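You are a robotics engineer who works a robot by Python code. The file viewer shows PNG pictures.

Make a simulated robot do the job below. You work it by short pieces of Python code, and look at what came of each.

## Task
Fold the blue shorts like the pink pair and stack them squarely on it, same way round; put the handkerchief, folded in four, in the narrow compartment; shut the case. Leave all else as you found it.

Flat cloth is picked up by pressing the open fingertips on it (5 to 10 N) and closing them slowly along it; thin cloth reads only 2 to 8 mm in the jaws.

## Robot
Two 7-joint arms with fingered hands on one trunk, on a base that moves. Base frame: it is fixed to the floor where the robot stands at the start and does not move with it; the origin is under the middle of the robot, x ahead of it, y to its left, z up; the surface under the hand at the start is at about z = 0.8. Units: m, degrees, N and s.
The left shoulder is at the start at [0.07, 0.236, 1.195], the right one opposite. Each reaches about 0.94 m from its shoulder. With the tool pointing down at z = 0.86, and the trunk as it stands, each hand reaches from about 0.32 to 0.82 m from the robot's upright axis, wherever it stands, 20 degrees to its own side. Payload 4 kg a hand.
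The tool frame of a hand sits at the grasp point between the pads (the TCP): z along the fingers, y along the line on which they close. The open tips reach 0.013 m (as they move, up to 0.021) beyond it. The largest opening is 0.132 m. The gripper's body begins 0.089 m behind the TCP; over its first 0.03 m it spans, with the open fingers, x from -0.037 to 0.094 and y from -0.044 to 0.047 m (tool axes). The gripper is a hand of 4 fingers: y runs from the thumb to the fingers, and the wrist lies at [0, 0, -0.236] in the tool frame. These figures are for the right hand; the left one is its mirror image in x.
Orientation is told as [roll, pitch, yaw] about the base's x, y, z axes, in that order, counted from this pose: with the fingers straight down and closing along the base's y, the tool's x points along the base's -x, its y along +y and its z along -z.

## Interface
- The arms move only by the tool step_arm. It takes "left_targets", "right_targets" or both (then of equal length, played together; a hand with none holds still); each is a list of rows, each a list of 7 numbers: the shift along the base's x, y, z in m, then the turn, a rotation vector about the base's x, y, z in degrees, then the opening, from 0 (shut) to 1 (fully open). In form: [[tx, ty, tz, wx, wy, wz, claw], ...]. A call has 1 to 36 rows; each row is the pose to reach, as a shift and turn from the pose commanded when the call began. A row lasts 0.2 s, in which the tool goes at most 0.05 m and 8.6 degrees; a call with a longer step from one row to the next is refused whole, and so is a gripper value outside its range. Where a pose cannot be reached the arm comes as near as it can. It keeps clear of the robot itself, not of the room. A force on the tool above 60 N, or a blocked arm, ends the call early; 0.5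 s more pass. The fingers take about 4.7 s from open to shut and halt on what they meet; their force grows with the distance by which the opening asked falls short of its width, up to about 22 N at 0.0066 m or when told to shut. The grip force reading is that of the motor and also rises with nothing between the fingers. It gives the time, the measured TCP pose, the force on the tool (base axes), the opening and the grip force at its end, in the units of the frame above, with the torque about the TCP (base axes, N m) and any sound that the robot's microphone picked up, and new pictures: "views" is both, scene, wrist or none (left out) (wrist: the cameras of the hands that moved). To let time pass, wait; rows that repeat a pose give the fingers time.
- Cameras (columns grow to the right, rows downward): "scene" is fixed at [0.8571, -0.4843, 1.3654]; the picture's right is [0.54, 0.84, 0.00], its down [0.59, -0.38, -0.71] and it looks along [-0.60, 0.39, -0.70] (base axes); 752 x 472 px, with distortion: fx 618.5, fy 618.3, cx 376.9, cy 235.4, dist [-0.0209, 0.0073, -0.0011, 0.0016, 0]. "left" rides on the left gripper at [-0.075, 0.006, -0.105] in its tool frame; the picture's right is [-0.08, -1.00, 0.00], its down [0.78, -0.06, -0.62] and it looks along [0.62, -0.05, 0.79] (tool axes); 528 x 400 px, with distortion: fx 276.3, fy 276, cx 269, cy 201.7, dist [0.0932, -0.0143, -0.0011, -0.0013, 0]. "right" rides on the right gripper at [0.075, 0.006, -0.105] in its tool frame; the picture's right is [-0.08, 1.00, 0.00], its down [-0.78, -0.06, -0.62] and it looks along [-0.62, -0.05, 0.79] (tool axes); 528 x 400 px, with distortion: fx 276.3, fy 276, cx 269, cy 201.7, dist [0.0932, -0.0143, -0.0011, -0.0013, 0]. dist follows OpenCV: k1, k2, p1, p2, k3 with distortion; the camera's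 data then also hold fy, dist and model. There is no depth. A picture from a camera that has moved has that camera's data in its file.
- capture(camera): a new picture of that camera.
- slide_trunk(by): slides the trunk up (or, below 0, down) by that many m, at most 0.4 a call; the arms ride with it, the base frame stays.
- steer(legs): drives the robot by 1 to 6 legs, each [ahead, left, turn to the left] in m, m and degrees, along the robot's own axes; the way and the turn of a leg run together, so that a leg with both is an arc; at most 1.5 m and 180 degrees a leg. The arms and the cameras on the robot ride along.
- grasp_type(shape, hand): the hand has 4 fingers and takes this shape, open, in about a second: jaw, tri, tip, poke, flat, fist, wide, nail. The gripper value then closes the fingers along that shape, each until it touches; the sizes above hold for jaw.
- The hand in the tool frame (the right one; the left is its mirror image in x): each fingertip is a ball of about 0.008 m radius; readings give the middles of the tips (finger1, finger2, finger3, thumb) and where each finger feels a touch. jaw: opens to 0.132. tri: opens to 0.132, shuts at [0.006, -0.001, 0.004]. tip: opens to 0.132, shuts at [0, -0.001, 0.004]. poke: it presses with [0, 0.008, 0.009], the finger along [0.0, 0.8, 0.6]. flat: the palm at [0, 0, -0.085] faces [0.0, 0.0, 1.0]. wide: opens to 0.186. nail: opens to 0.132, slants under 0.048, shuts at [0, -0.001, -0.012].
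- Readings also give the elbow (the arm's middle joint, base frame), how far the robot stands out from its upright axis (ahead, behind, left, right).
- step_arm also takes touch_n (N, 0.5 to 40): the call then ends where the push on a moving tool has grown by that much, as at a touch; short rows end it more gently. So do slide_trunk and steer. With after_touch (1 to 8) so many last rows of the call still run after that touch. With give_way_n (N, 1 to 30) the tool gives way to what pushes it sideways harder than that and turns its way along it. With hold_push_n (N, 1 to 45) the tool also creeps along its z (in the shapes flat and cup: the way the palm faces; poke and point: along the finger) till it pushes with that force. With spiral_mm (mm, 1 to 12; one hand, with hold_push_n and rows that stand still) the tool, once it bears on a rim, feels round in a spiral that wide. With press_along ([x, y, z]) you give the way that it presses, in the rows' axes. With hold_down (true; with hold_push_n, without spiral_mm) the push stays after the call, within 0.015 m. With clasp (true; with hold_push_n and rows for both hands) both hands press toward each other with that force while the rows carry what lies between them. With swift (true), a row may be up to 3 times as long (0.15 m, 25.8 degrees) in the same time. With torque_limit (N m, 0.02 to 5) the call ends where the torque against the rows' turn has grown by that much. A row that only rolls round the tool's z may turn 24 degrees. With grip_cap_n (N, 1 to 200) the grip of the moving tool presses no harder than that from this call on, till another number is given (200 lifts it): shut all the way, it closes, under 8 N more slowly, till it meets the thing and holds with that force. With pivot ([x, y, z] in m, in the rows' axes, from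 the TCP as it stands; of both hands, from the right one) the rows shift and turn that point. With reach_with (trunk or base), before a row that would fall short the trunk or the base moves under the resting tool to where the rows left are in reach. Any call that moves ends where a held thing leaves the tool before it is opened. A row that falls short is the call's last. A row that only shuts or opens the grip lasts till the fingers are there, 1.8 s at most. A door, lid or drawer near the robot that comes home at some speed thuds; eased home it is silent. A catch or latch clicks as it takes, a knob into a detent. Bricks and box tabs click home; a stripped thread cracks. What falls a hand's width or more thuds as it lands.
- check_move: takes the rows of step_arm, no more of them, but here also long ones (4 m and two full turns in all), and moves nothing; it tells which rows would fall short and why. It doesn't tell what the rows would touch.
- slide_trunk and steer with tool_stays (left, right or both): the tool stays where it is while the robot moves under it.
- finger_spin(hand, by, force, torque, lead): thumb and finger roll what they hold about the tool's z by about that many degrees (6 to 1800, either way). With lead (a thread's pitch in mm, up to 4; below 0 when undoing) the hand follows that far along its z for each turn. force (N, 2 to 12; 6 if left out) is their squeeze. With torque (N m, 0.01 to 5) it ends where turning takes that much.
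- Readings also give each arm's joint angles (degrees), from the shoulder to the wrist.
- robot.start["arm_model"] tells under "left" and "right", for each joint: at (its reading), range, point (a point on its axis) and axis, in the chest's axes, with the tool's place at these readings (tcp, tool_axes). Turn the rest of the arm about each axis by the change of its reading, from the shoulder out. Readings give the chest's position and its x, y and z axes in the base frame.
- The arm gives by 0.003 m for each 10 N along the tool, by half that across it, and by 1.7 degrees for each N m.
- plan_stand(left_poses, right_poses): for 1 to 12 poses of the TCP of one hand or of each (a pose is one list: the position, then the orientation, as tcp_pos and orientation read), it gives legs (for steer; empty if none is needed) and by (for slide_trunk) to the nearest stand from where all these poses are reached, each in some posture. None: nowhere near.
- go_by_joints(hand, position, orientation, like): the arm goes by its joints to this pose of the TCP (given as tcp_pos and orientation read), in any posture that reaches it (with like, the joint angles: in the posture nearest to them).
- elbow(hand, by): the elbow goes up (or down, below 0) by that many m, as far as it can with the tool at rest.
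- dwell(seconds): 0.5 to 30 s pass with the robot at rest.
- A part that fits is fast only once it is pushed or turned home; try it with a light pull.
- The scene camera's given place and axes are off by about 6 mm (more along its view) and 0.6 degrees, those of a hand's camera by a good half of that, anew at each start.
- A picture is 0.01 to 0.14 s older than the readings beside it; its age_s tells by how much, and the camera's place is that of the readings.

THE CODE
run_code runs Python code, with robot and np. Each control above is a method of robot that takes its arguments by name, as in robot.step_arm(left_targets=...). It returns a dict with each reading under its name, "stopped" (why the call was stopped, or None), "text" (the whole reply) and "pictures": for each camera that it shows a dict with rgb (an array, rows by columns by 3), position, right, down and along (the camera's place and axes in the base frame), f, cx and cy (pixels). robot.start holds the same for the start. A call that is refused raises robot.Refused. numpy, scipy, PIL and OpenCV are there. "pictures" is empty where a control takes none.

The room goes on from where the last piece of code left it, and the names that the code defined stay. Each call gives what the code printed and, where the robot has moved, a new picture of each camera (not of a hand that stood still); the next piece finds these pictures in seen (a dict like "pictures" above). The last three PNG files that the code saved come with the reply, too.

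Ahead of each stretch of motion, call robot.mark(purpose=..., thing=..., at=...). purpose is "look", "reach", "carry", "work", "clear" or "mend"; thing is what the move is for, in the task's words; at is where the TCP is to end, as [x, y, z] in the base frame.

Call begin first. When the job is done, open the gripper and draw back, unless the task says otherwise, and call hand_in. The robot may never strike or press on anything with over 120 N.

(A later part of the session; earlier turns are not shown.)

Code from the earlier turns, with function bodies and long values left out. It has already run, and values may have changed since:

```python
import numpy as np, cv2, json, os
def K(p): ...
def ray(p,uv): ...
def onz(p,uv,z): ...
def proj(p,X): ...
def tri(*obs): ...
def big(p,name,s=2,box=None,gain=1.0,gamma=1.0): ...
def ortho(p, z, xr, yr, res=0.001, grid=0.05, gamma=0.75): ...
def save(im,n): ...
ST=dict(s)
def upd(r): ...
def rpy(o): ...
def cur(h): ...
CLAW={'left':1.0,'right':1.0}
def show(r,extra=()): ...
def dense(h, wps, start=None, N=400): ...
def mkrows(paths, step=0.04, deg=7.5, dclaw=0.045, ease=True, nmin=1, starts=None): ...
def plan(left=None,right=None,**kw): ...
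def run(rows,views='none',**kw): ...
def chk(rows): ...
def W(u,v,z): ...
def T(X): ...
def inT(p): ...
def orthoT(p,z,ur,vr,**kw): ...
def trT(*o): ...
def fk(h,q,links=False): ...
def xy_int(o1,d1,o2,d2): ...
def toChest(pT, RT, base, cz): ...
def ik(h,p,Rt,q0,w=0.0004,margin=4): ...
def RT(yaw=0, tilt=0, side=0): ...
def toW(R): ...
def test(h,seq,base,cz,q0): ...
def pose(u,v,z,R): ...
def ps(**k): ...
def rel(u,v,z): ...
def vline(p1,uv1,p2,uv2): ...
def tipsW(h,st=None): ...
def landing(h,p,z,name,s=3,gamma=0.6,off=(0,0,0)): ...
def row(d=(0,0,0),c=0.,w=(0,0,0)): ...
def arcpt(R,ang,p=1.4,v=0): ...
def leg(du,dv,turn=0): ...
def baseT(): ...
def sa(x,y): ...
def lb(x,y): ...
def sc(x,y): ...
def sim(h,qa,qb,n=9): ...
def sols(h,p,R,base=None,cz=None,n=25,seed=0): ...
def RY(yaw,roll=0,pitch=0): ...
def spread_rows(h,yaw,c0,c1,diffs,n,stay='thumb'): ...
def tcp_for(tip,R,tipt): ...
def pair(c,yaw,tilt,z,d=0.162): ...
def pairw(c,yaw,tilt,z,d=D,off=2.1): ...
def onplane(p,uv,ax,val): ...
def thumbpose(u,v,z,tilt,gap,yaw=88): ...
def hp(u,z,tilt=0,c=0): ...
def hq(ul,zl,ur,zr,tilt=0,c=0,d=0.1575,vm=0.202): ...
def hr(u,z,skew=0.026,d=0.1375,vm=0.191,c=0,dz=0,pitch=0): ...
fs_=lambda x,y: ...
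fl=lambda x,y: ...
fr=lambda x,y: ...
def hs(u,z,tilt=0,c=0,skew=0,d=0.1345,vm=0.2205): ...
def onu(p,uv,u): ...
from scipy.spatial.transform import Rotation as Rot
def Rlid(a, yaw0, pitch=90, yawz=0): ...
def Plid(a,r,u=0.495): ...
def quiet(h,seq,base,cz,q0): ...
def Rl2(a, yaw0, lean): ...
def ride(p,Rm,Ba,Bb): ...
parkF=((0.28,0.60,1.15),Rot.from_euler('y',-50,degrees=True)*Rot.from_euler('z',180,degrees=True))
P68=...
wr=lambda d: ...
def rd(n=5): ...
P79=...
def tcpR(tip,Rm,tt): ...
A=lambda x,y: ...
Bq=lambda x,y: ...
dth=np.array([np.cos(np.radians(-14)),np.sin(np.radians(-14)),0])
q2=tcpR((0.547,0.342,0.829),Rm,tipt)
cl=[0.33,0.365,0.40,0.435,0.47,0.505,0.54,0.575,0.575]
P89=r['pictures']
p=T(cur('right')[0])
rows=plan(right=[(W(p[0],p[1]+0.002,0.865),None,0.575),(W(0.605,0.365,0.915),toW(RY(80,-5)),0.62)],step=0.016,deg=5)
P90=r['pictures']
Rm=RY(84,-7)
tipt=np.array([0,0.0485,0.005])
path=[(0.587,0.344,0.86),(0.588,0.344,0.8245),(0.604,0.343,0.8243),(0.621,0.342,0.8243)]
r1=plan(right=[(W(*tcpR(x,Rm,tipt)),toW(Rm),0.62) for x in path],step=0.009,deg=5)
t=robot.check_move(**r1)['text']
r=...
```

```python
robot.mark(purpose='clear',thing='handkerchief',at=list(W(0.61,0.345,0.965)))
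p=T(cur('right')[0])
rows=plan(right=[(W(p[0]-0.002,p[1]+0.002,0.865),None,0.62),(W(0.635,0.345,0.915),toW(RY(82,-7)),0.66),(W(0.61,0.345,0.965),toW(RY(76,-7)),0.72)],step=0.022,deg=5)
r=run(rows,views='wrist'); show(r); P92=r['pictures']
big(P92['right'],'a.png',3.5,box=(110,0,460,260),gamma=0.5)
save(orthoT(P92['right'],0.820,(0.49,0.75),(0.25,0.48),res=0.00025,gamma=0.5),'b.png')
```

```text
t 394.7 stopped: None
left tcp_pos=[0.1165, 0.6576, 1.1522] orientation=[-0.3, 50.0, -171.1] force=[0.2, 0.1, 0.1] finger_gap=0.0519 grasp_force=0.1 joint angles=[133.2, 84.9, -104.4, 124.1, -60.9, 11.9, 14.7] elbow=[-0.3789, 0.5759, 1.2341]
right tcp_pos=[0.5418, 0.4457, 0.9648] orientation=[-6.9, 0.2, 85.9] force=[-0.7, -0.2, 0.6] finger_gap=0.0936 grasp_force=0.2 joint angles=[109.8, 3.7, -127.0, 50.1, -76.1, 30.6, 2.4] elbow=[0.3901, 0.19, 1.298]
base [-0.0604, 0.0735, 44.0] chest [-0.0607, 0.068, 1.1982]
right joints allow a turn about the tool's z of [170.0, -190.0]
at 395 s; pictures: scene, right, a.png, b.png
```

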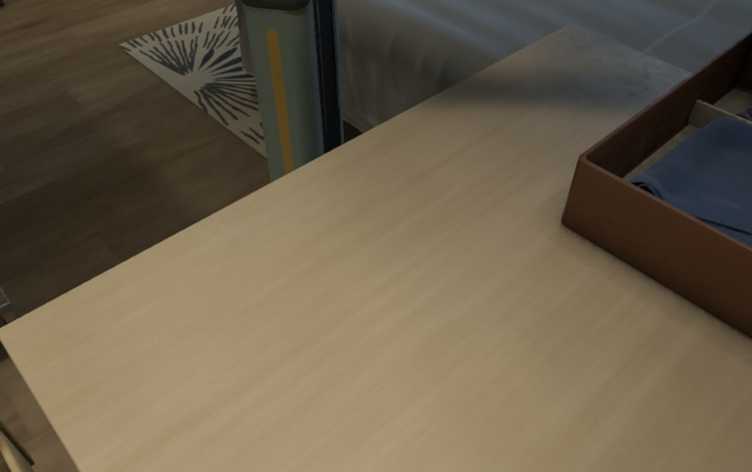

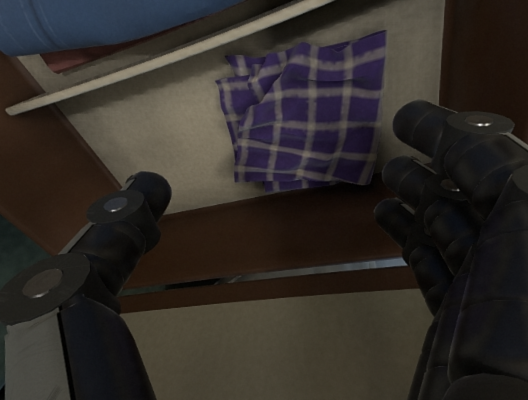

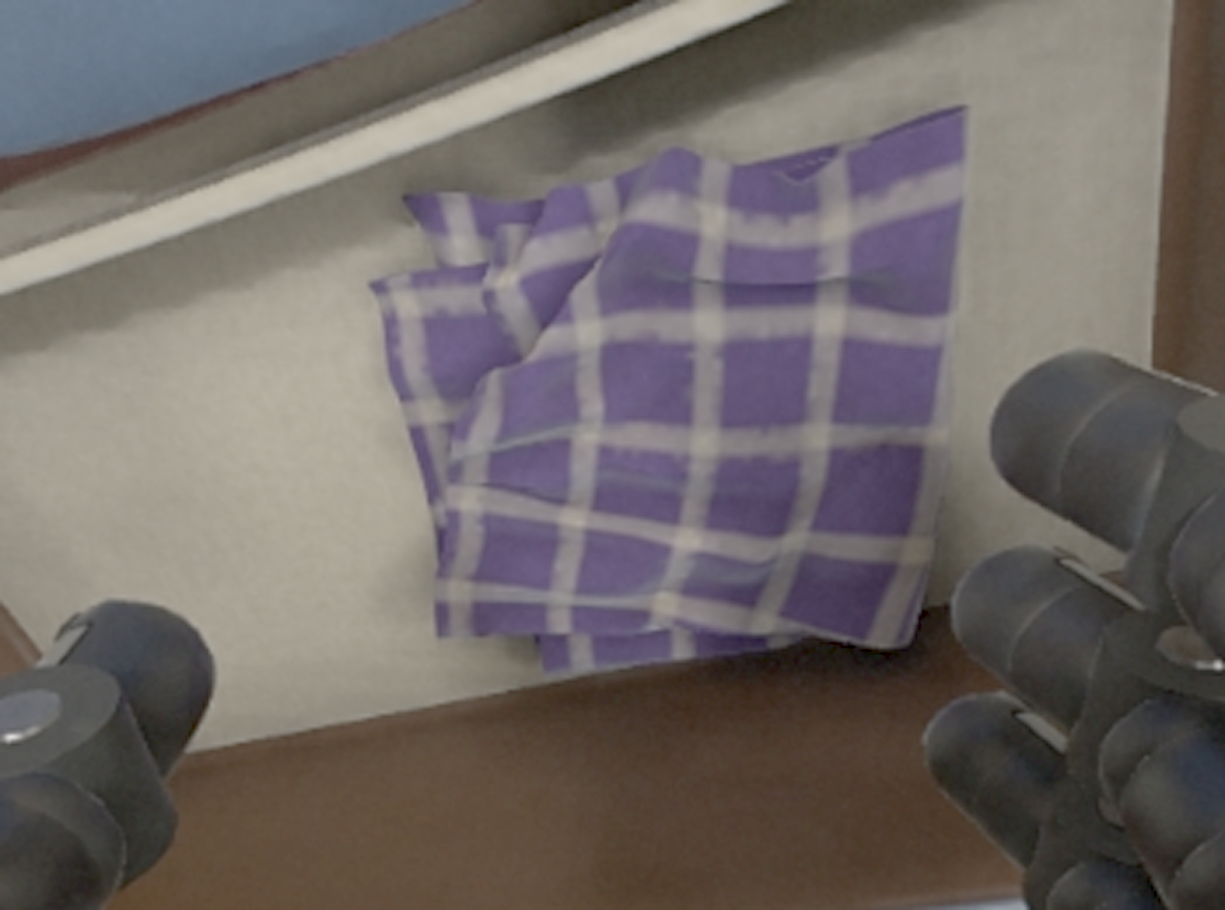

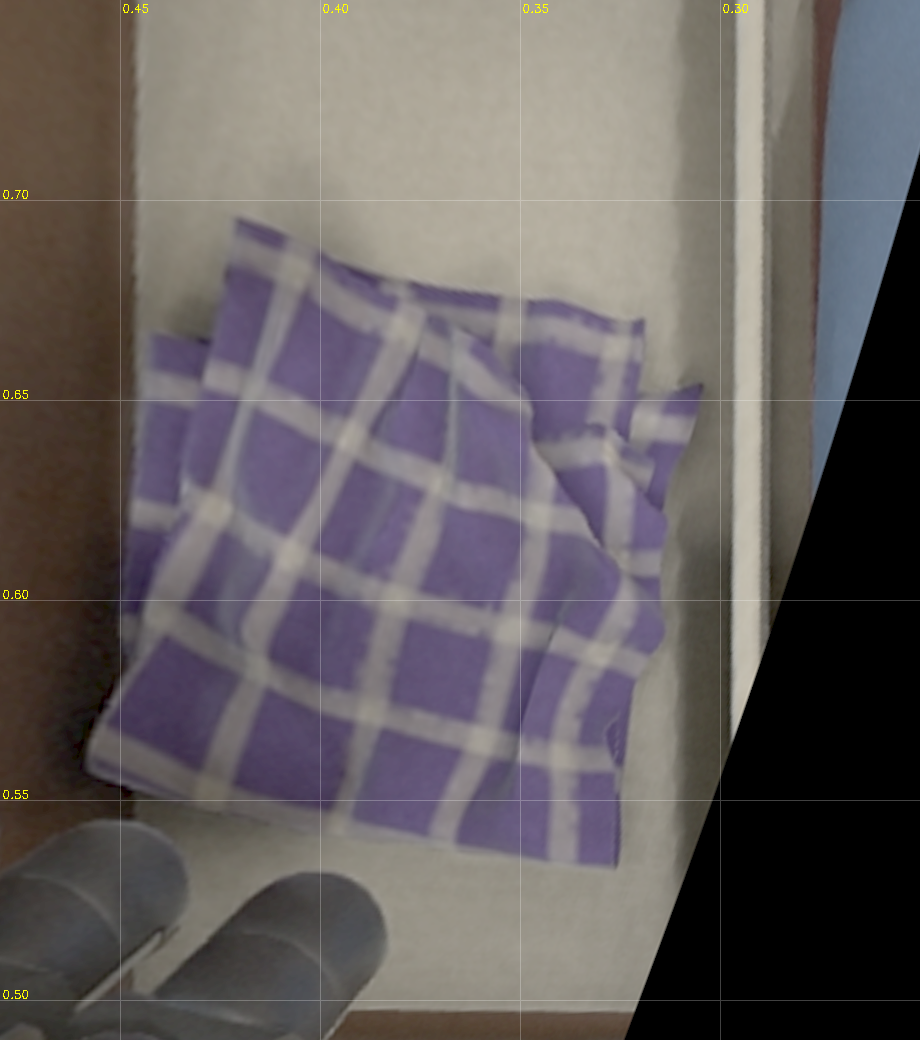

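```python
qL=np.array(ST['left_joint angles']); qR=np.array(ST['right_joint angles']); Bn=baseT(); print(Bn)
print('tab bottom on u=0.457',onu(P68['left'],(706/2,539/2),0.457).round(3),'top',onu(P68['left'],(724/2,713/2),0.457).round(3))
for base in [tuple(Bn),(-0.12,0.06,34),(-0.15,0.085,22),(-0.18,0.085,22),(-0.18,0.085,15),(-0.15,0.04,22),(-0.2,0.07,28)]:
    p0=ride(T(cur('left')[0]),parkF[1]*Rot.identity(),Bn,base)
    seq=[p0,((0.40,0.505,1.26),Rl2(98,180,10))]+[(Plid(x,0.345,0.463),Rl2(x,180,0)) for x in (98,85,70,55,40,25,12,0)]+[(Plid(0,0.345,0.38),Rl2(0,180,0))]
    b=quiet('left',seq,base,1.198,qL); print(base,p0[0].round(2),b[:2]); 
    for i in (1,5,9): print('     ',b[2][i])
```

```text
[-0.047  0.083 34.   ]
tab bottom on u=0.457 [0.457 0.509 1.216] top [0.457 0.521 1.303]
(np.float64(-0.047), np.float64(0.083), np.float64(34.0)) [0.23 0.63 1.15] (0.018, 3.3)
      left [0.4  0.5  1.26] err 0.000 0.0 [ 120.   64. -100.  128.  -27.  -21.   36.] elbow [0.23 0.53 1.29]
      left [0.46 0.27 1.2 ] err 0.000 0.0 [ 111.   21. -100.  130.  -26.  -70.    7.] elbow [0.38 0.33 1.31]
      left [0.46 0.12 0.92] err 0.018 3.3 [  75.  -19. -116.   99.  -80. -106.    8.] elbow [0.37 0.1  1.1 ]
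(-0.12, 0.06, 34) [0.16 0.6  1.15] (0.0, 0.0)
      left [0.4  0.5  1.26] err 0.000 0.0 [114.  54. -98. 114. -23. -18.  31.] elbow [0.28 0.5  1.29]
      left [0.46 0.27 1.2 ] err 0.000 0.0 [ 112.   19. -109.  117.   -5.  -60.   -7.] elbow [0.38 0.32 1.32]
      left [0.46 0.12 0.92] err 0.000 0.0 [  78.  -19. -143.   84.   68.  -70. -110.] elbow [0.38 0.11 1.11]
(-0.15, 0.085, 22) [0.23 0.56 1.15] (0.0, 0.0)
      left [0.4  0.5  1.26] err 0.000 0.0 [ 120.   66. -102.  121.  -28.  -24.   34.] elbow [0.22 0.54 1.28]
      left [0.46 0.27 1.2 ] err 0.000 0.0 [ 113.   27. -109.  120.  -17.  -66.    1.] elbow [0.37 0.37 1.32]
      left [0.46 0.12 0.92] err 0.000 0.0 [  95.  -19. -139.   93.  -17.  -87.  -22.] elbow [0.39 0.1  1.21]
(-0.18, 0.085, 22) [0.2  0.56 1.15] (0.0, 0.0)
      left [0.4  0.5  1.26] err 0.000 0.0 [ 118.   61. -101.  116.  -27.  -24.   33.] elbow [0.24 0.53 1.28]
      left [0.46 0.27 1.2 ] err 0.000 0.0 [ 114.   24. -111.  114.  -13.  -63.    0.] elbow [0.37 0.35 1.32]
      left [0.46 0.12 0.92] err 0.000 0.0 [  95.  -19. -142.   87.   -3.  -82.  -34.] elbow [0.39 0.11 1.2 ]
(-0.18, 0.085, 15) [0.26 0.51 1.15] (0.0, 0.0)
      left [0.4  0.5  1.26] err 0.000 0.0 [ 123.   72. -104.  121.  -31.  -24.   33.] elbow [0.18 0.56 1.27]
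      left [0.46 0.27 1.2 ] err 0.000 0.0 [ 112.   34. -109.  120.  -15.  -67.   -3.] elbow [0.35 0.41 1.3 ]
      left [0.46 0.12 0.92] err 0.000 0.0 [  95.  -13. -138.   92.  -24.  -86.  -16.] elbow [0.4  0.14 1.2 ]
(-0.15, 0.04, 22) [0.23 0.52 1.15] (0.0, 0.0)
      left [0.4  0.5  1.26] err 0.000 0.0 [ 120.   69. -103.  117.  -26.  -17.   29.] elbow [0.2  0.55 1.27]
      left [0.46 0.27 1.2 ] err 0.000 0.0 [ 114.   33. -114.  121.   -4.  -61.   -9.] elbow [0.35 0.4  1.31]
      left [0.46 0.12 0.92] err 0.000 0.0 [  99.  -18. -143.   96.  -23.  -86.  -11.] elbow [0.39 0.11 1.22]
(-0.2, 0.07, 28) [0.13 0.58 1.15] (0.004, 3.2)
      left [0.4  0.5  1.26] err 0.000 0.0 [113.  50. -99. 106. -22. -20.  30.] elbow [0.29 0.48 1.29]
      left [0.46 0.27 1.2 ] err 0.000 0.0 [ 112.   16. -112.  105.   -6.  -56.   -4.] elbow [0.39 0.31 1.32]
      left [0.46 0.12 0.92] err 0.000 0.0 [  87.  -19. -142.   77.   29.  -72.  -68.] elbow [0.39 0.11 1.16]
at 395 s; pictures: none, as the robot has not moved
```

```python
robot.mark(purpose='clear',thing='handkerchief',at=list(W(0.53,-0.07,1.10)))
rows=plan(right=[(W(0.595,0.29,1.03),toW(RY(74,-6)),0.8),(W(0.565,0.12,1.085),toW(RY(70,-3)),0.95),(W(0.53,-0.07,1.10),toW(RY(66,0)),1.0)],step=0.04,deg=6)
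t=robot.check_move(**rows)['text']; print(len(rows['right_targets']),t[:100])
if t.startswith('every'):
    r=run(rows,views='both'); show(r); P93=r['pictures']
    big(P93['right'],'a.png',2.5,gamma=0.55)
    save(orthoT(P93['right'],0.845,(0.47,0.86),(-0.06,0.48),res=0.0005,gamma=0.5),'b.png')
```

```text
13 right hand would fall short: row 11, 12, 13 (row 11: joint 3, 5 at its end (1 is at the shoulder); s
at 395 s; pictures: scene
```

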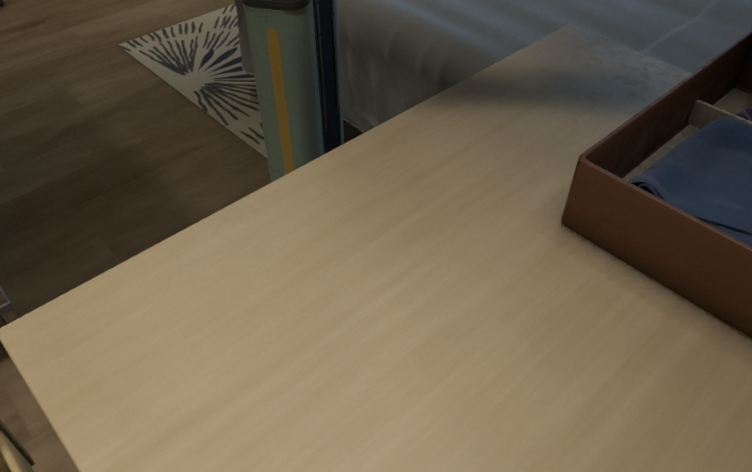

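```python
ok=None
for end in [((0.56,-0.06,1.07),RY(55,-12,0)),((0.56,-0.06,1.07),RY(45,-10,15)),((0.57,-0.05,1.06),RY(45,0,20)),((0.57,-0.04,1.05),RY(35,0,20))]:
    rows=plan(right=[(W(0.595,0.29,1.02),toW(RY(72,-7)),0.8),(W(0.58,0.13,1.06),toW(RY(62,-8,5)),0.95),(W(*end[0]),toW(end[1]),1.0)],step=0.04,deg=6)
    t=robot.check_move(**rows)['text']; print(end[0],len(rows['right_targets']),t[:100])
    if t.startswith('every'): ok=rows; break
if ok:
    r=run(ok,views='both'); show(r); P93=r['pictures']
    big(P93['right'],'a.png',2.5,gamma=0.55)
    save(orthoT(P93['right'],0.845,(0.47,0.86),(-0.06,0.48),res=0.0005,gamma=0.5),'b.png')
```

```text
(0.56, -0.06, 1.07) 13 right hand would fall short: row 12, 13 (row 12: joint 3, 5 at its end (1 is at the shoulder); short
(0.56, -0.06, 1.07) 13 right hand would fall short: row 11, 12, 13 (row 11: joint 3, 5 at its end (1 is at the shoulder); s
(0.57, -0.05, 1.06) 12 right hand would fall short: row 10, 11, 12 (row 10: joint 3, 5 at its end (1 is at the shoulder); s
(0.57, -0.04, 1.05) 13 right hand would fall short: row 10, 11, 12, 13 (row 10: joint 3, 5 at its end (1 is at the shoulder
at 395 s; pictures: scene
```

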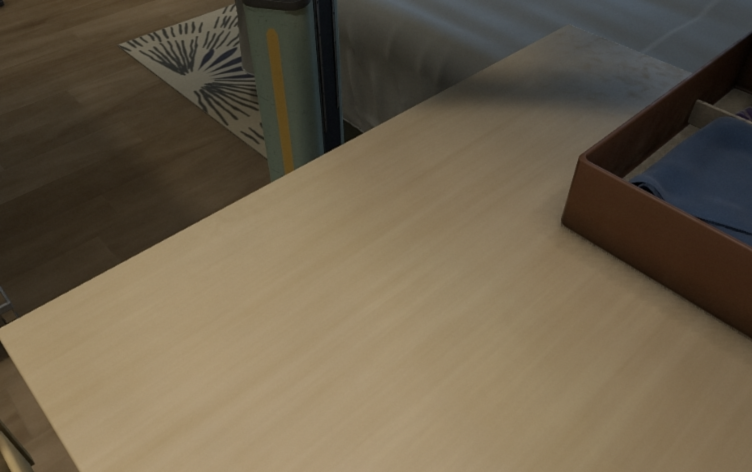

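```python
ok=None
for end in [((0.60,0.0,1.03),RY(66,-5,0)),((0.60,0.02,1.03),RY(66,0,-8)),((0.60,0.04,1.04),RY(66,-5,0))]:
    rows=plan(right=[(W(0.603,0.29,1.005),toW(RY(74,-7)),0.8),(W(0.60,0.15,1.03),toW(RY(70,-6,0)),0.95),(W(*end[0]),toW(end[1]),1.0)],step=0.04,deg=6)
    t=robot.check_move(**rows)['text']; print(end[0],len(rows['right_targets']),t[:100])
    if t.startswith('every'): ok=rows; break
if ok:
    robot.mark(purpose='clear',thing='handkerchief',at=list(W(*end[0])))
    r=run(ok,views='both'); show(r); P93=r['pictures']
    big(P93['right'],'a.png',2.5,gamma=0.55)
    save(orthoT(P93['right'],0.845,(0.47,0.86),(-0.06,0.48),res=0.0005,gamma=0.5),'b.png')
```

```text
(0.6, 0.0, 1.03) 11 every row is in reach
right fingertips at the last pose, as now bent (base frame): [[0.532, 0.095, 1
t 397.9 stopped: None
left tcp_pos=[0.1163, 0.6575, 1.1522] orientation=[-0.3, 50.0, -171.1] force=[0.3, -0.1, -0.1] finger_gap=0.0519 grasp_force=0.1 joint angles=[133.2, 84.9, -104.5, 123.8, -60.9, 12.0, 14.4] elbow=[-0.3791, 0.576, 1.2331]
right tcp_pos=[0.5904, 0.1037, 1.0303] orientation=[-5.2, 0.1, 76.0] force=[-1.0, 0.0, 0.3] finger_gap=0.132 grasp_force=0.0 joint angles=[143.9, 55.5, -139.4, 103.5, -83.4, 20.9, 4.7] elbow=[0.447, -0.1409, 1.356]
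base [-0.0603, 0.0735, 44.0] chest [-0.0604, 0.0661, 1.1981]
right joints allow a turn about the tool's z of [160.0, -170.0]
at 398 s; pictures: scene, right, a.png, b.png
```

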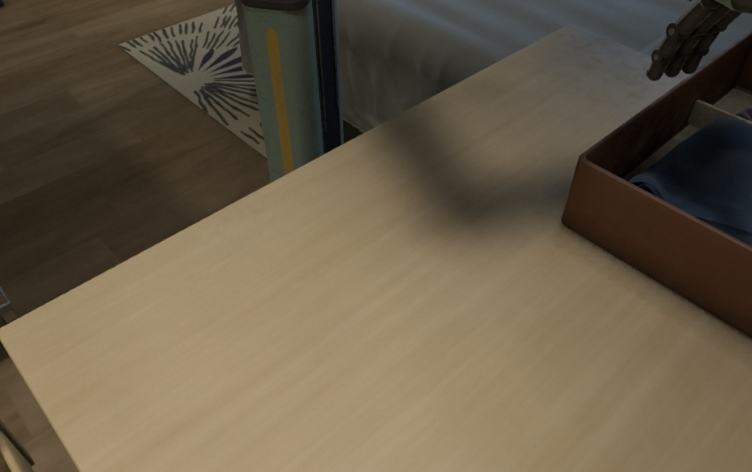

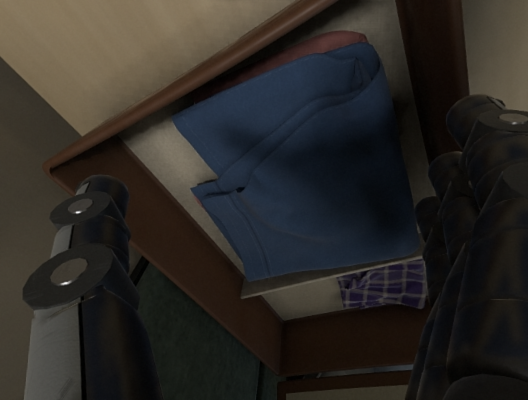

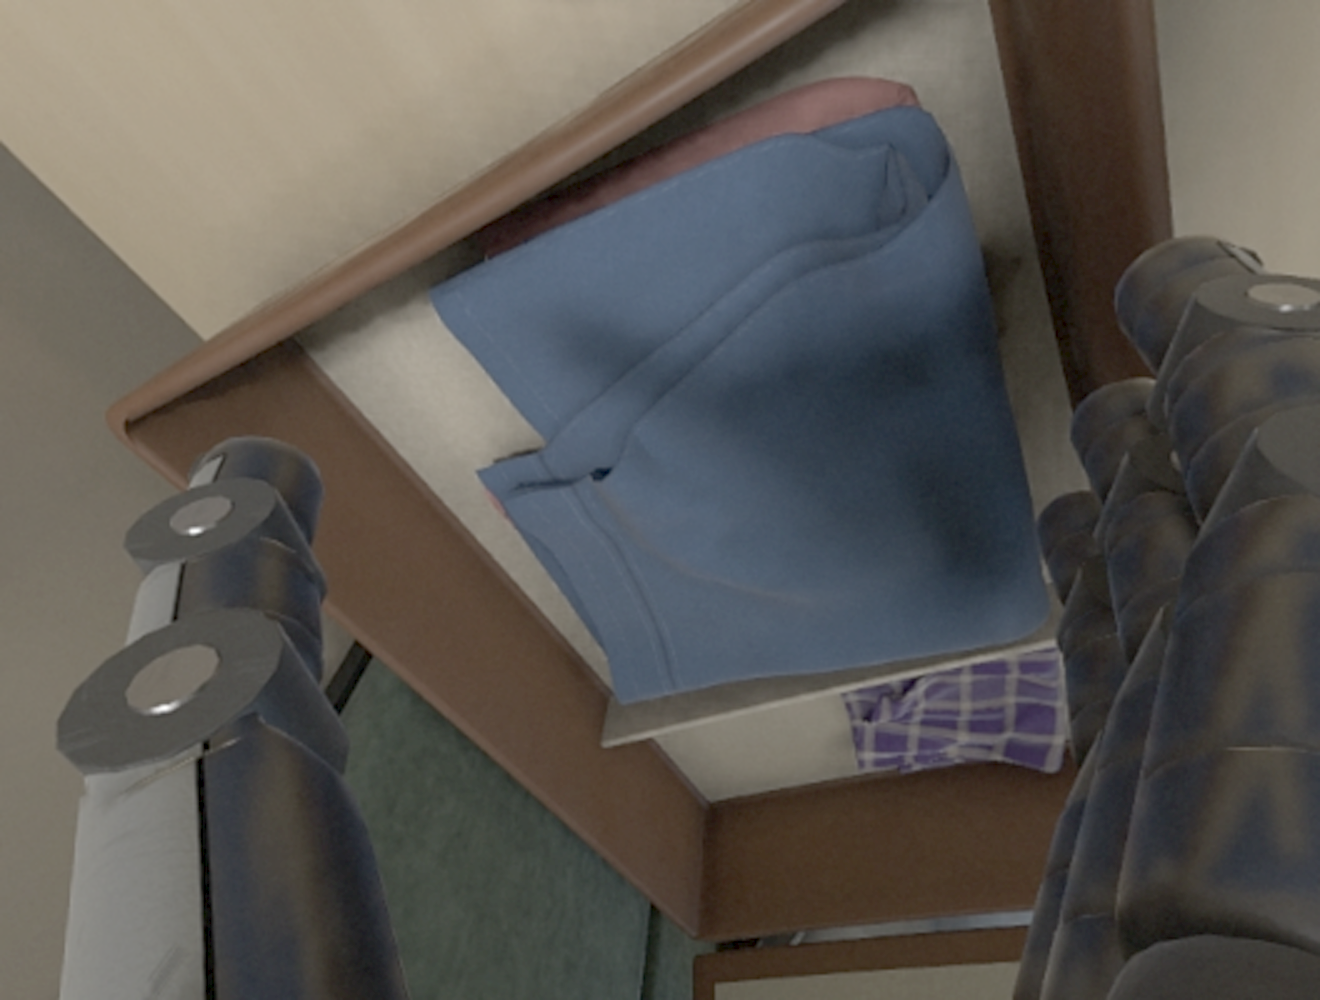

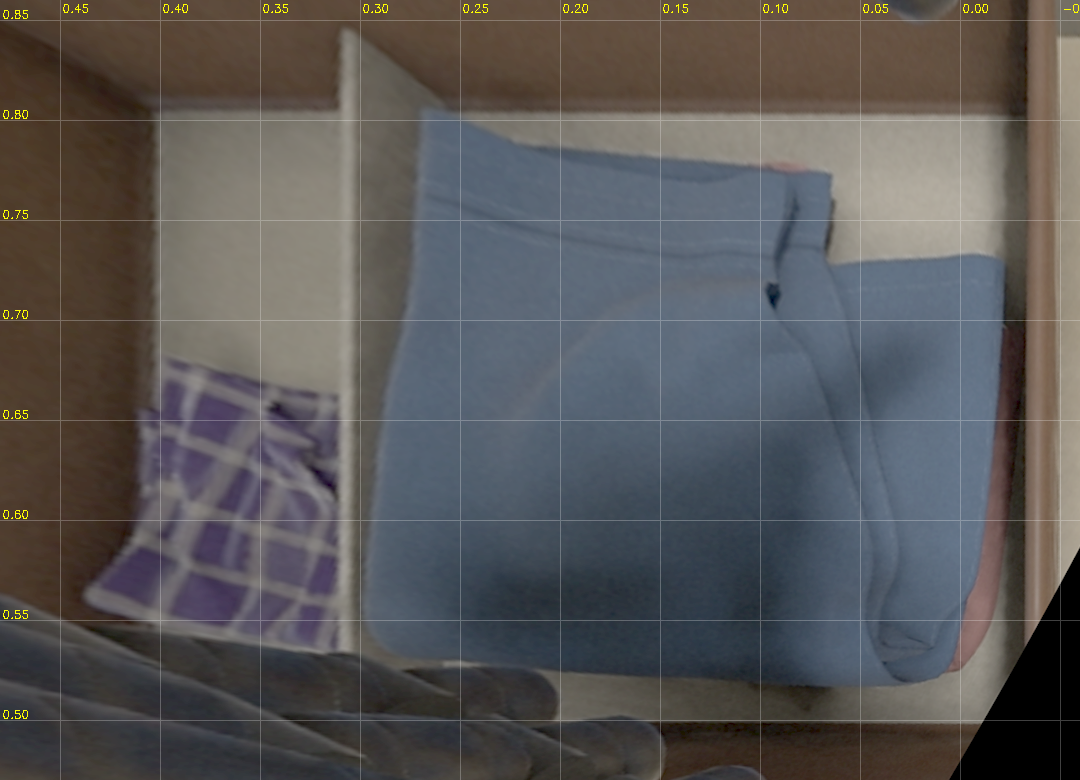

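```python
Bn=baseT(); B2=(-0.17,0.085,13)
robot.mark(purpose='reach',thing='case lid',at=list(W(0.285,0.497,1.15)))
r=robot.steer(legs=[leg(B2[0]-Bn[0],B2[1]-Bn[1],B2[2]-Bn[2])]); upd(r); show(r); print(baseT(),T(cur('right')[0]),T(cur('left')[0]))
P94=dict(r['pictures']); P94.update(robot.capture(camera='left')['pictures'])
big(P94['left'],'a.png',2,gamma=0.6)
```

```text
t 399.9 stopped: None
left tcp_pos=[0.1901, 0.5403, 1.1501] orientation=[-0.2, 50.0, 168.6] force=[0.4, 0.0, 0.0] finger_gap=0.0519 grasp_force=0.1 joint angles=[133.8, 84.6, -103.9, 125.2, -61.5, 11.6, 16.0] elbow=[-0.3029, 0.6351, 1.235]
right tcp_pos=[0.4414, -0.1447, 1.0296] orientation=[-5.1, -0.1, 55.5] force=[-0.9, 0.3, 0.4] finger_gap=0.132 grasp_force=0.1 joint angles=[145.1, 57.3, -139.9, 103.9, -83.8, 20.4, 3.7] elbow=[0.2141, -0.334, 1.351]
base [-0.1824, 0.057, 23.6] chest [-0.1805, 0.0572, 1.1971]
[-0.17   0.088 13.6  ] [ 0.40956725 -0.21914999  1.0296    ] [0.28103406 0.49908111 1.1501    ]
at 400 s; pictures: scene, right, left, a.png
```

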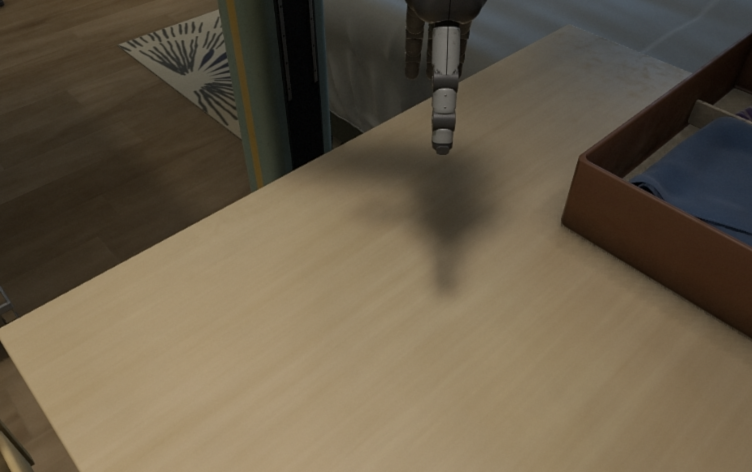

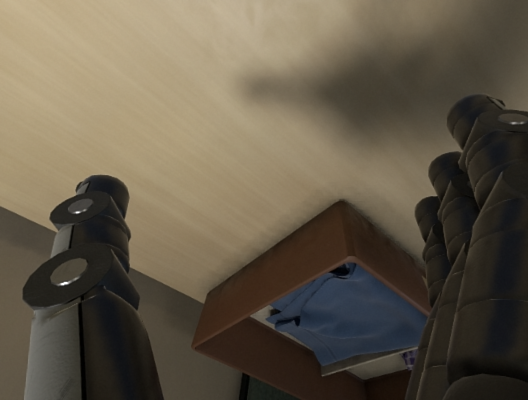

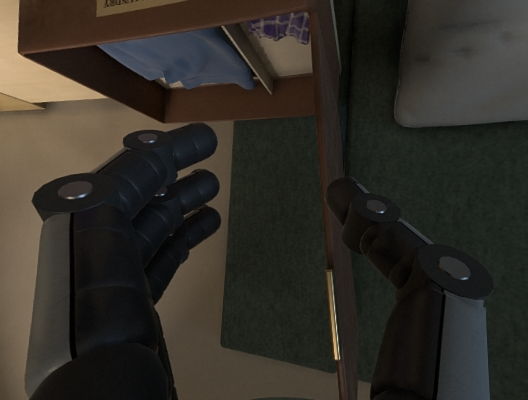

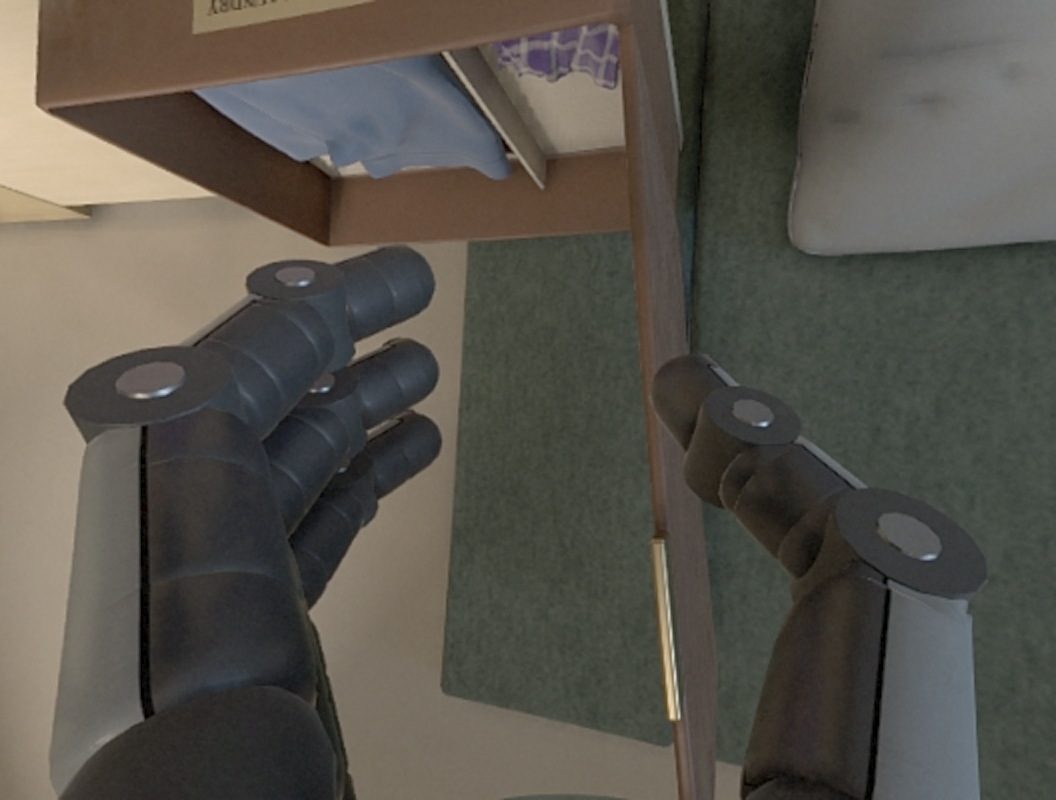

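```python
print('tab top',trT((P94['left'],(674/2,719/2)),(P79['left'],(338/2,646/2))))
print('tab bot',onu(P94['left'],(657/2,539/2),0.457).round(3),'top',onu(P94['left'],(674/2,719/2),0.457).round(3))
robot.mark(purpose='reach',thing='case lid',at=list(W(0.40,0.514,1.26)))
Rm=Rl2(98,180,0); Rmid=Rot.from_euler('z',-10,degrees=True)*Rl2(94,180,18)
rows=plan(left=[(W(0.335,0.507,1.215),toW(Rmid),0.36),(W(0.40,0.514,1.26),toW(Rm),0.30)],step=0.03,deg=7)
t=robot.check_move(**rows)['text']; print(len(rows['left_targets']),t[:200])
if t.startswith('every'):
    r=run(rows,views='wrist'); show(r); P95=r['pictures']; big(P95['left'],'a.png',2,gamma=0.6)
```

```text
tab top (array([0.4598, 0.5197, 1.3056]), [np.float64(1.2), np.float64(1.1)])
tab bot [0.457 0.509 1.217] top [0.457 0.52  1.303]
8 every row is in reach
left fingertips at the last pose, as now bent (base frame): [[0.316, 0.541, 1.242], [0.316, 0.544, 1.264], [0.315, 0.547, 1.287], [0.302, 0.611, 1.255]]
t 401.9 stopped: None
left tcp_pos=[0.3049, 0.5758, 1.2595] orientation=[87.6, 82.0, -82.4] force=[0.3, 0.4, -0.6] finger_gap=0.041 grasp_force=0.0 joint angles=[122.7, 79.8, -110.7, 126.8, -13.1, -31.1, 21.3] elbow=[-0.2721, 0.6423, 1.2369]
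right tcp_pos=[0.4417, -0.1455, 1.0286] orientation=[-5.1, -0.1, 55.5] force=[-1.0, 0.4, 0.3] finger_gap=0.132 grasp_force=0.0 joint angles=[145.1, 57.3, -139.9, 104.0, -83.8, 20.4, 3.7] elbow=[0.2141, -0.334, 1.351]
base [-0.1825, 0.0568, 23.6] chest [-0.1796, 0.0566, 1.1967]
left joints allow a turn about the tool's z of [190.0, -150.0]
at 402 s; pictures: scene, left, a.png
```

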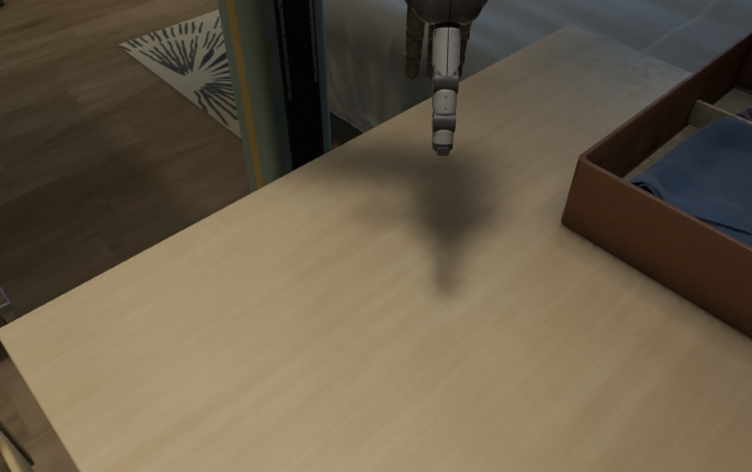

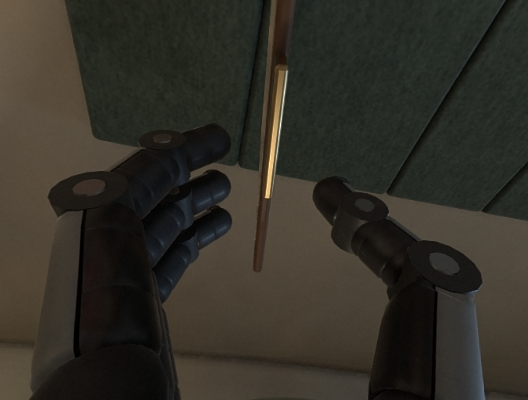

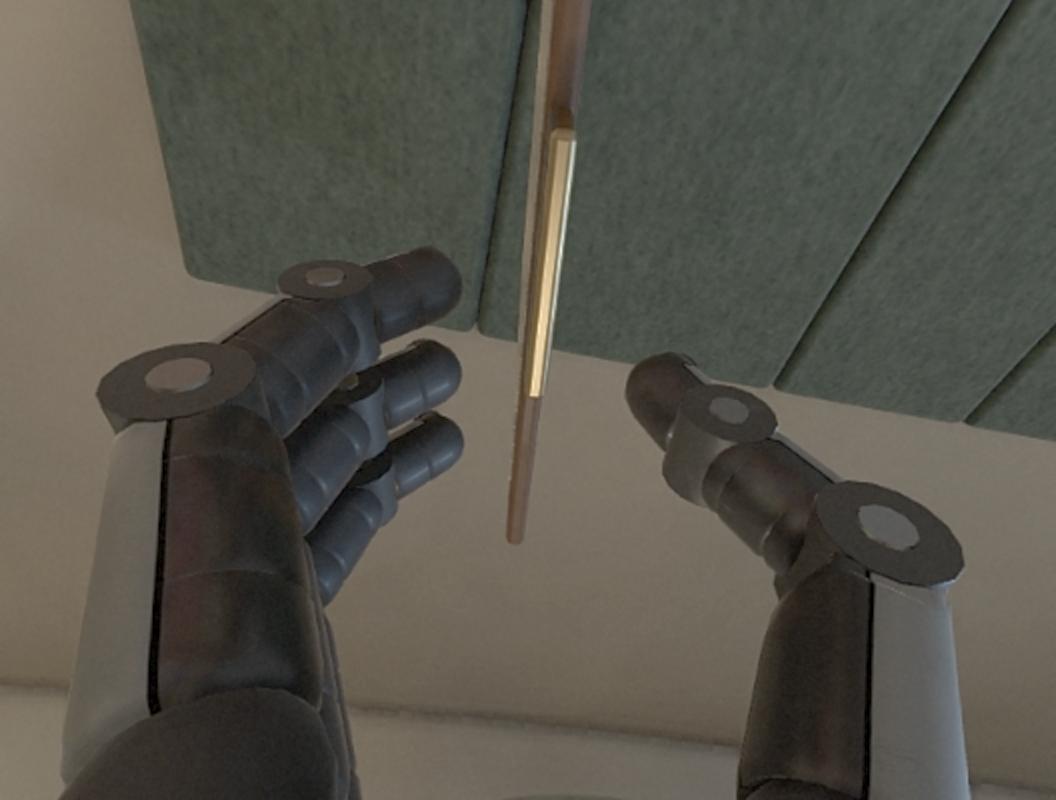

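```python
big(P95['left'],'a.png',8,box=(245,30,320,130),gamma=0.55)
big(P79['left'],'b.png',10,box=(145,270,200,350),gamma=0.55)
for nm,a,b in (('top',(535,395),(674,719)),('bot',(563,137),(657,541))):
    print(nm,trT((P95['left'],(a[0]/2,a[1]/2)),(P94['left'],(b[0]/2,b[1]/2))))
print('top P95-P79',trT((P95['left'],(535/2,395/2)),(P79['left'],(338/2,646/2))))
for nm,uv in (('edge low in',(553,10)),('edge low out',(589,10)),('tab root',(564,122)),('lid top',(514,544))):
    print(nm,onu(P95['left'],(uv[0]/2,uv[1]/2),0.483).round(4))
print('tab sides',onu(P95['left'],(552/2,140/2),0.46).round(4),onu(P95['left'],(575/2,140/2),0.46).round(4))
print('lid hinge end',onu(P94['left'],(622/2,25/2),0.483).round(4), 'rim',onu(P94['left'],(45/2,108/2),0.483).round(4),onu(P94['left'],(440/2,52/2),0.489).round(4))
```

```text
top (array([0.4464, 0.5211, 1.2978]), [np.float64(0.3), np.float64(0.2)])
bot (array([0.4399, 0.5105, 1.2154]), [np.float64(2.3), np.float64(1.0)])
top P95-P79 (array([0.4527, 0.5218, 1.3032]), [np.float64(1.2), np.float64(0.8)])
edge low in [0.483  0.5042 1.1963]
edge low out [0.483  0.5137 1.1943]
tab root [0.483  0.5136 1.2213]
lid top [0.483  0.537  1.4242]
tab sides [0.46   0.5095 1.2218] [0.46   0.5156 1.2205]
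lid hinge end [0.483  0.4691 0.9238] rim [ 0.483  -0.0123  0.9234] [0.489  0.3454 0.9161]
at 402 s; pictures: a.png, b.png
```

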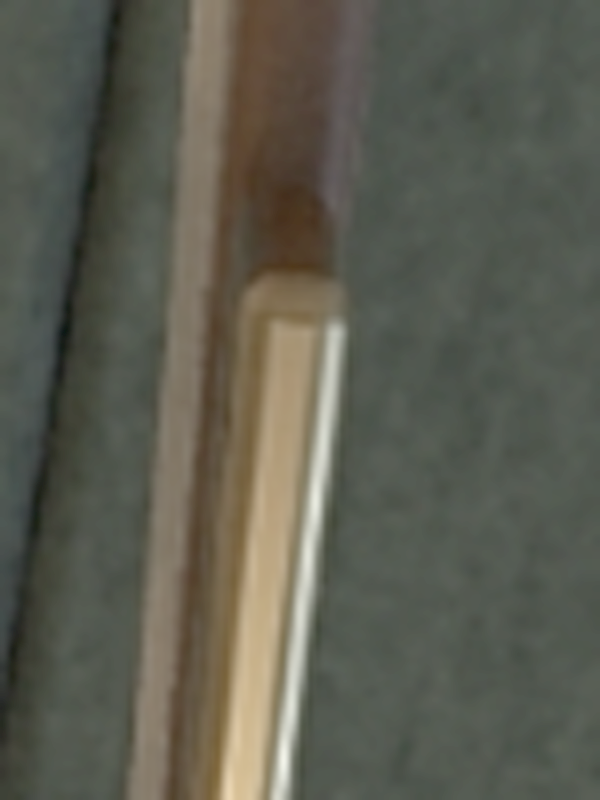

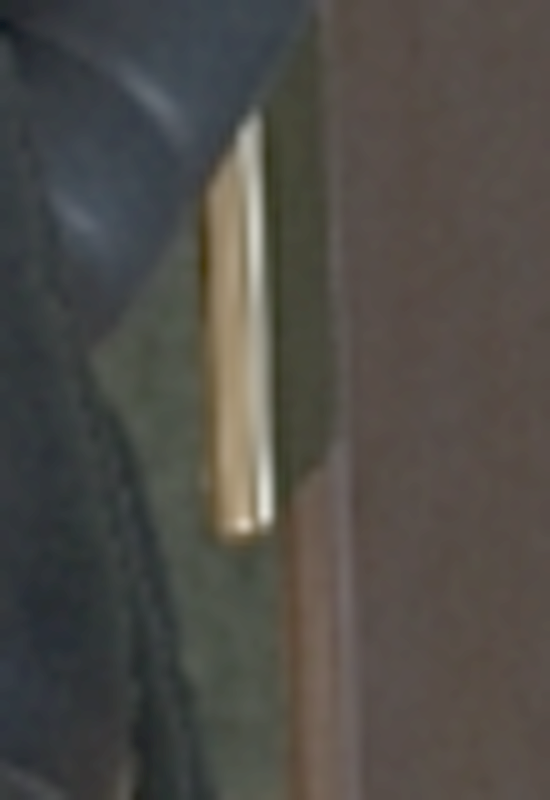

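```python
HV,HZ,RR_=0.468,0.912,0.351
def Pl(a,u=0.460): return np.array([u,HV-RR_*np.cos(np.radians(a+0.85)),HZ+RR_*np.sin(np.radians(a+0.85))])
print(Pl(97),Pl(0))
full=plan(left=[(W(*Pl(97)),toW(Rl2(97,180,0)),0.12)]+[(W(*Pl(a)),toW(Rl2(a,180,0)),0.12) for a in (90,80,70,60,50,40,30,20,10,0,-1.5)]+[(W(*Pl(-1.5,0.36)),toW(Rl2(-1.5,180,0)),0.5)],step=0.045,deg=8)
t=robot.check_move(**full)['text']; print(len(full['left_targets']),t[:300])
if t.startswith('every'):
    robot.mark(purpose='reach',thing='case lid',at=list(W(*Pl(97))))
    r=run(plan(left=[(W(*Pl(97,0.435)),toW(Rl2(97,180,0)),0.22),(W(*Pl(97)),toW(Rl2(97,180,0)),0.13)],step=0.015),views='wrist',grip_cap_n=200); show(r)
    P96=r['pictures']; big(P96['left'],'a.png',3,box=(150,0,420,300),gamma=0.55)
```

```text
[0.46       0.51593962 1.25971079] [0.46       0.11703862 0.917207  ]
28 every row is in reach
left fingertips at the last pose, as now bent (base frame): [[0.335, 0.203, 0.881], [0.339, 0.18, 0.88], [0.343, 0.157, 0.88], [0.337, 0.178, 0.937]]
t 403.7 stopped: None
left tcp_pos=[0.3636, 0.5871, 1.2606] orientation=[91.6, 82.8, -78.4] force=[0.3, 0.7, -0.3] finger_gap=0.0173 grasp_force=0.0 joint angles=[117.9, 70.4, -110.0, 116.6, -7.7, -30.2, 19.6] elbow=[-0.2181, 0.6439, 1.2549]
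right tcp_pos=[0.4419, -0.1454, 1.0291] orientation=[-5.1, -0.1, 55.5] force=[-0.7, 0.2, 0.3] finger_gap=0.132 grasp_force=0.2 joint angles=[145.1, 57.3, -139.9, 104.0, -83.8, 20.4, 3.7] elbow=[0.214, -0.335, 1.3511]
base [-0.1825, 0.0568, 23.6] chest [-0.1794, 0.0567, 1.1967]
left joints allow a turn about the tool's z of [200.0, -150.0]
at 404 s; pictures: scene, left, a.png
```

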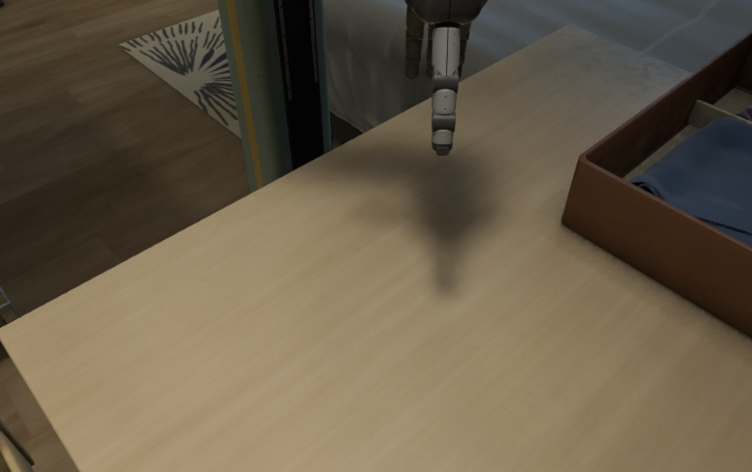

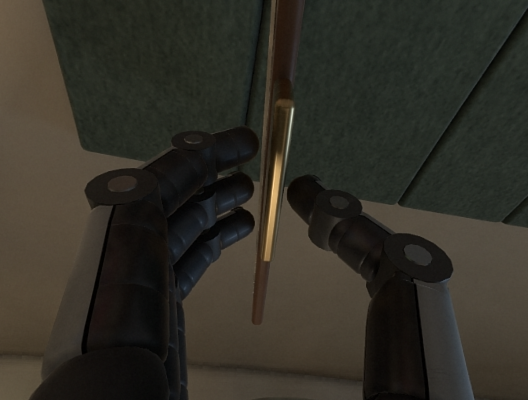

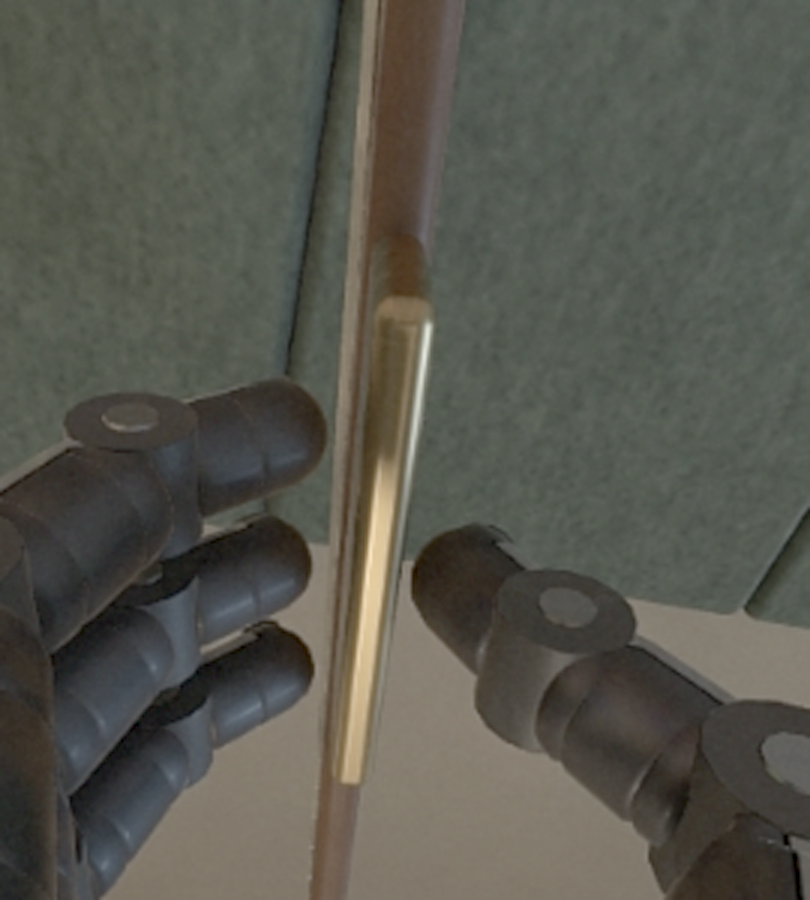

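```python
Cc=lambda x,y:(150+x/3,y/3)
print('front top',trT((P96['left'],Cc(347,781)),(P95['left'],(535/2,395/2))))
print('front bot',trT((P96['left'],Cc(405,320)),(P95['left'],(245+300/8,30+320/8))))
print('root bot',trT((P96['left'],Cc(402,238)),(P95['left'],(245+295/8,30+188/8))))
print('lid top',trT((P96['left'],(257,324)),(P95['left'],(514/2,544/2))))
print([T(x).round(4) for x in tipsW('left')])
```

```text
front top (array([0.4541, 0.522 , 1.3034]), [np.float64(0.6), np.float64(0.5)])
front bot (array([0.4567, 0.5125, 1.2204]), [np.float64(0.3), np.float64(0.2)])
root bot (array([0.4756, 0.5119, 1.2163]), [np.float64(0.2), np.float64(0.2)])
lid top (array([0.4852, 0.5377, 1.427 ]), [np.float64(0.2), np.float64(0.2)])
[array([0.4648, 0.4964, 1.2402]), array([0.4653, 0.4981, 1.2626]), array([0.4649, 0.5018, 1.2853]), array([0.4629, 0.5318, 1.2584])]
at 404 s; pictures: none, as the robot has not moved
```

```python
robot.mark(purpose='work',thing='case lid',at=list(W(*Pl(45,0.463))))
angs=[96,94,91,87,82.5,77.5,72.5,67.5,62.5,57.5,53,49,46,45]
rows=plan(left=[(W(*Pl(a,0.463)),toW(Rl2(a,180,0)),0.105) for a in angs],step=0.045,deg=8)
print(len(rows['left_targets']))
r=run(rows,views='both'); show(r); print(r['left_fingertips'],r.get('left_touch'),T(np.array(r['left_force'])))
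print([l for l in r['text'].split('\n') if 'sound' in l or 'heard' in l])
P97=r['pictures']; big(P97['left'],'a.png',3,box=(150,0,420,300),gamma=0.55)
```

```text
9
t 406.2 stopped: None
left tcp_pos=[0.4178, 0.3, 1.1627] orientation=[-89.9, 44.8, 99.8] force=[0.9, -1.3, -1.6] finger_gap=0.0148 grasp_force=0.0 joint angles=[112.6, 25.8, -111.6, 121.6, -28.2, -75.1, 4.3] elbow=[0.017, 0.537, 1.3109]
right tcp_pos=[0.4422, -0.1456, 1.0289] orientation=[-5.1, -0.1, 55.5] force=[-0.8, 0.3, 0.5] finger_gap=0.132 grasp_force=0.0 joint angles=[145.3, 57.3, -139.8, 104.2, -84.0, 20.4, 3.9] elbow=[0.214, -0.335, 1.3511]
base [-0.1825, 0.0568, 23.6] chest [-0.1777, 0.0559, 1.196]
left_touch [[-0.0237, 0.0077, 0.0046], [-0.0006, 0.009, 0.0049], [0.0227, 0.0092, 0.0056], None]
left joints allow a turn about the tool's z of [150.0, -330.0]
[[-0.0226, 0.0159, 0.0047], [-0.0004, 0.0164, 0.0057], [0.0228, 0.0162, 0.005], [-0.0002, -0.0173, 0.0041]] [[-0.0237, 0.0077, 0.0046], [-0.0006, 0.009, 0.0049], [0.0227, 0.0092, 0.0056], None] [ 0.66058435 -1.43653344 -1.6       ]
[]
at 406 s; pictures: scene, left, a.png
```

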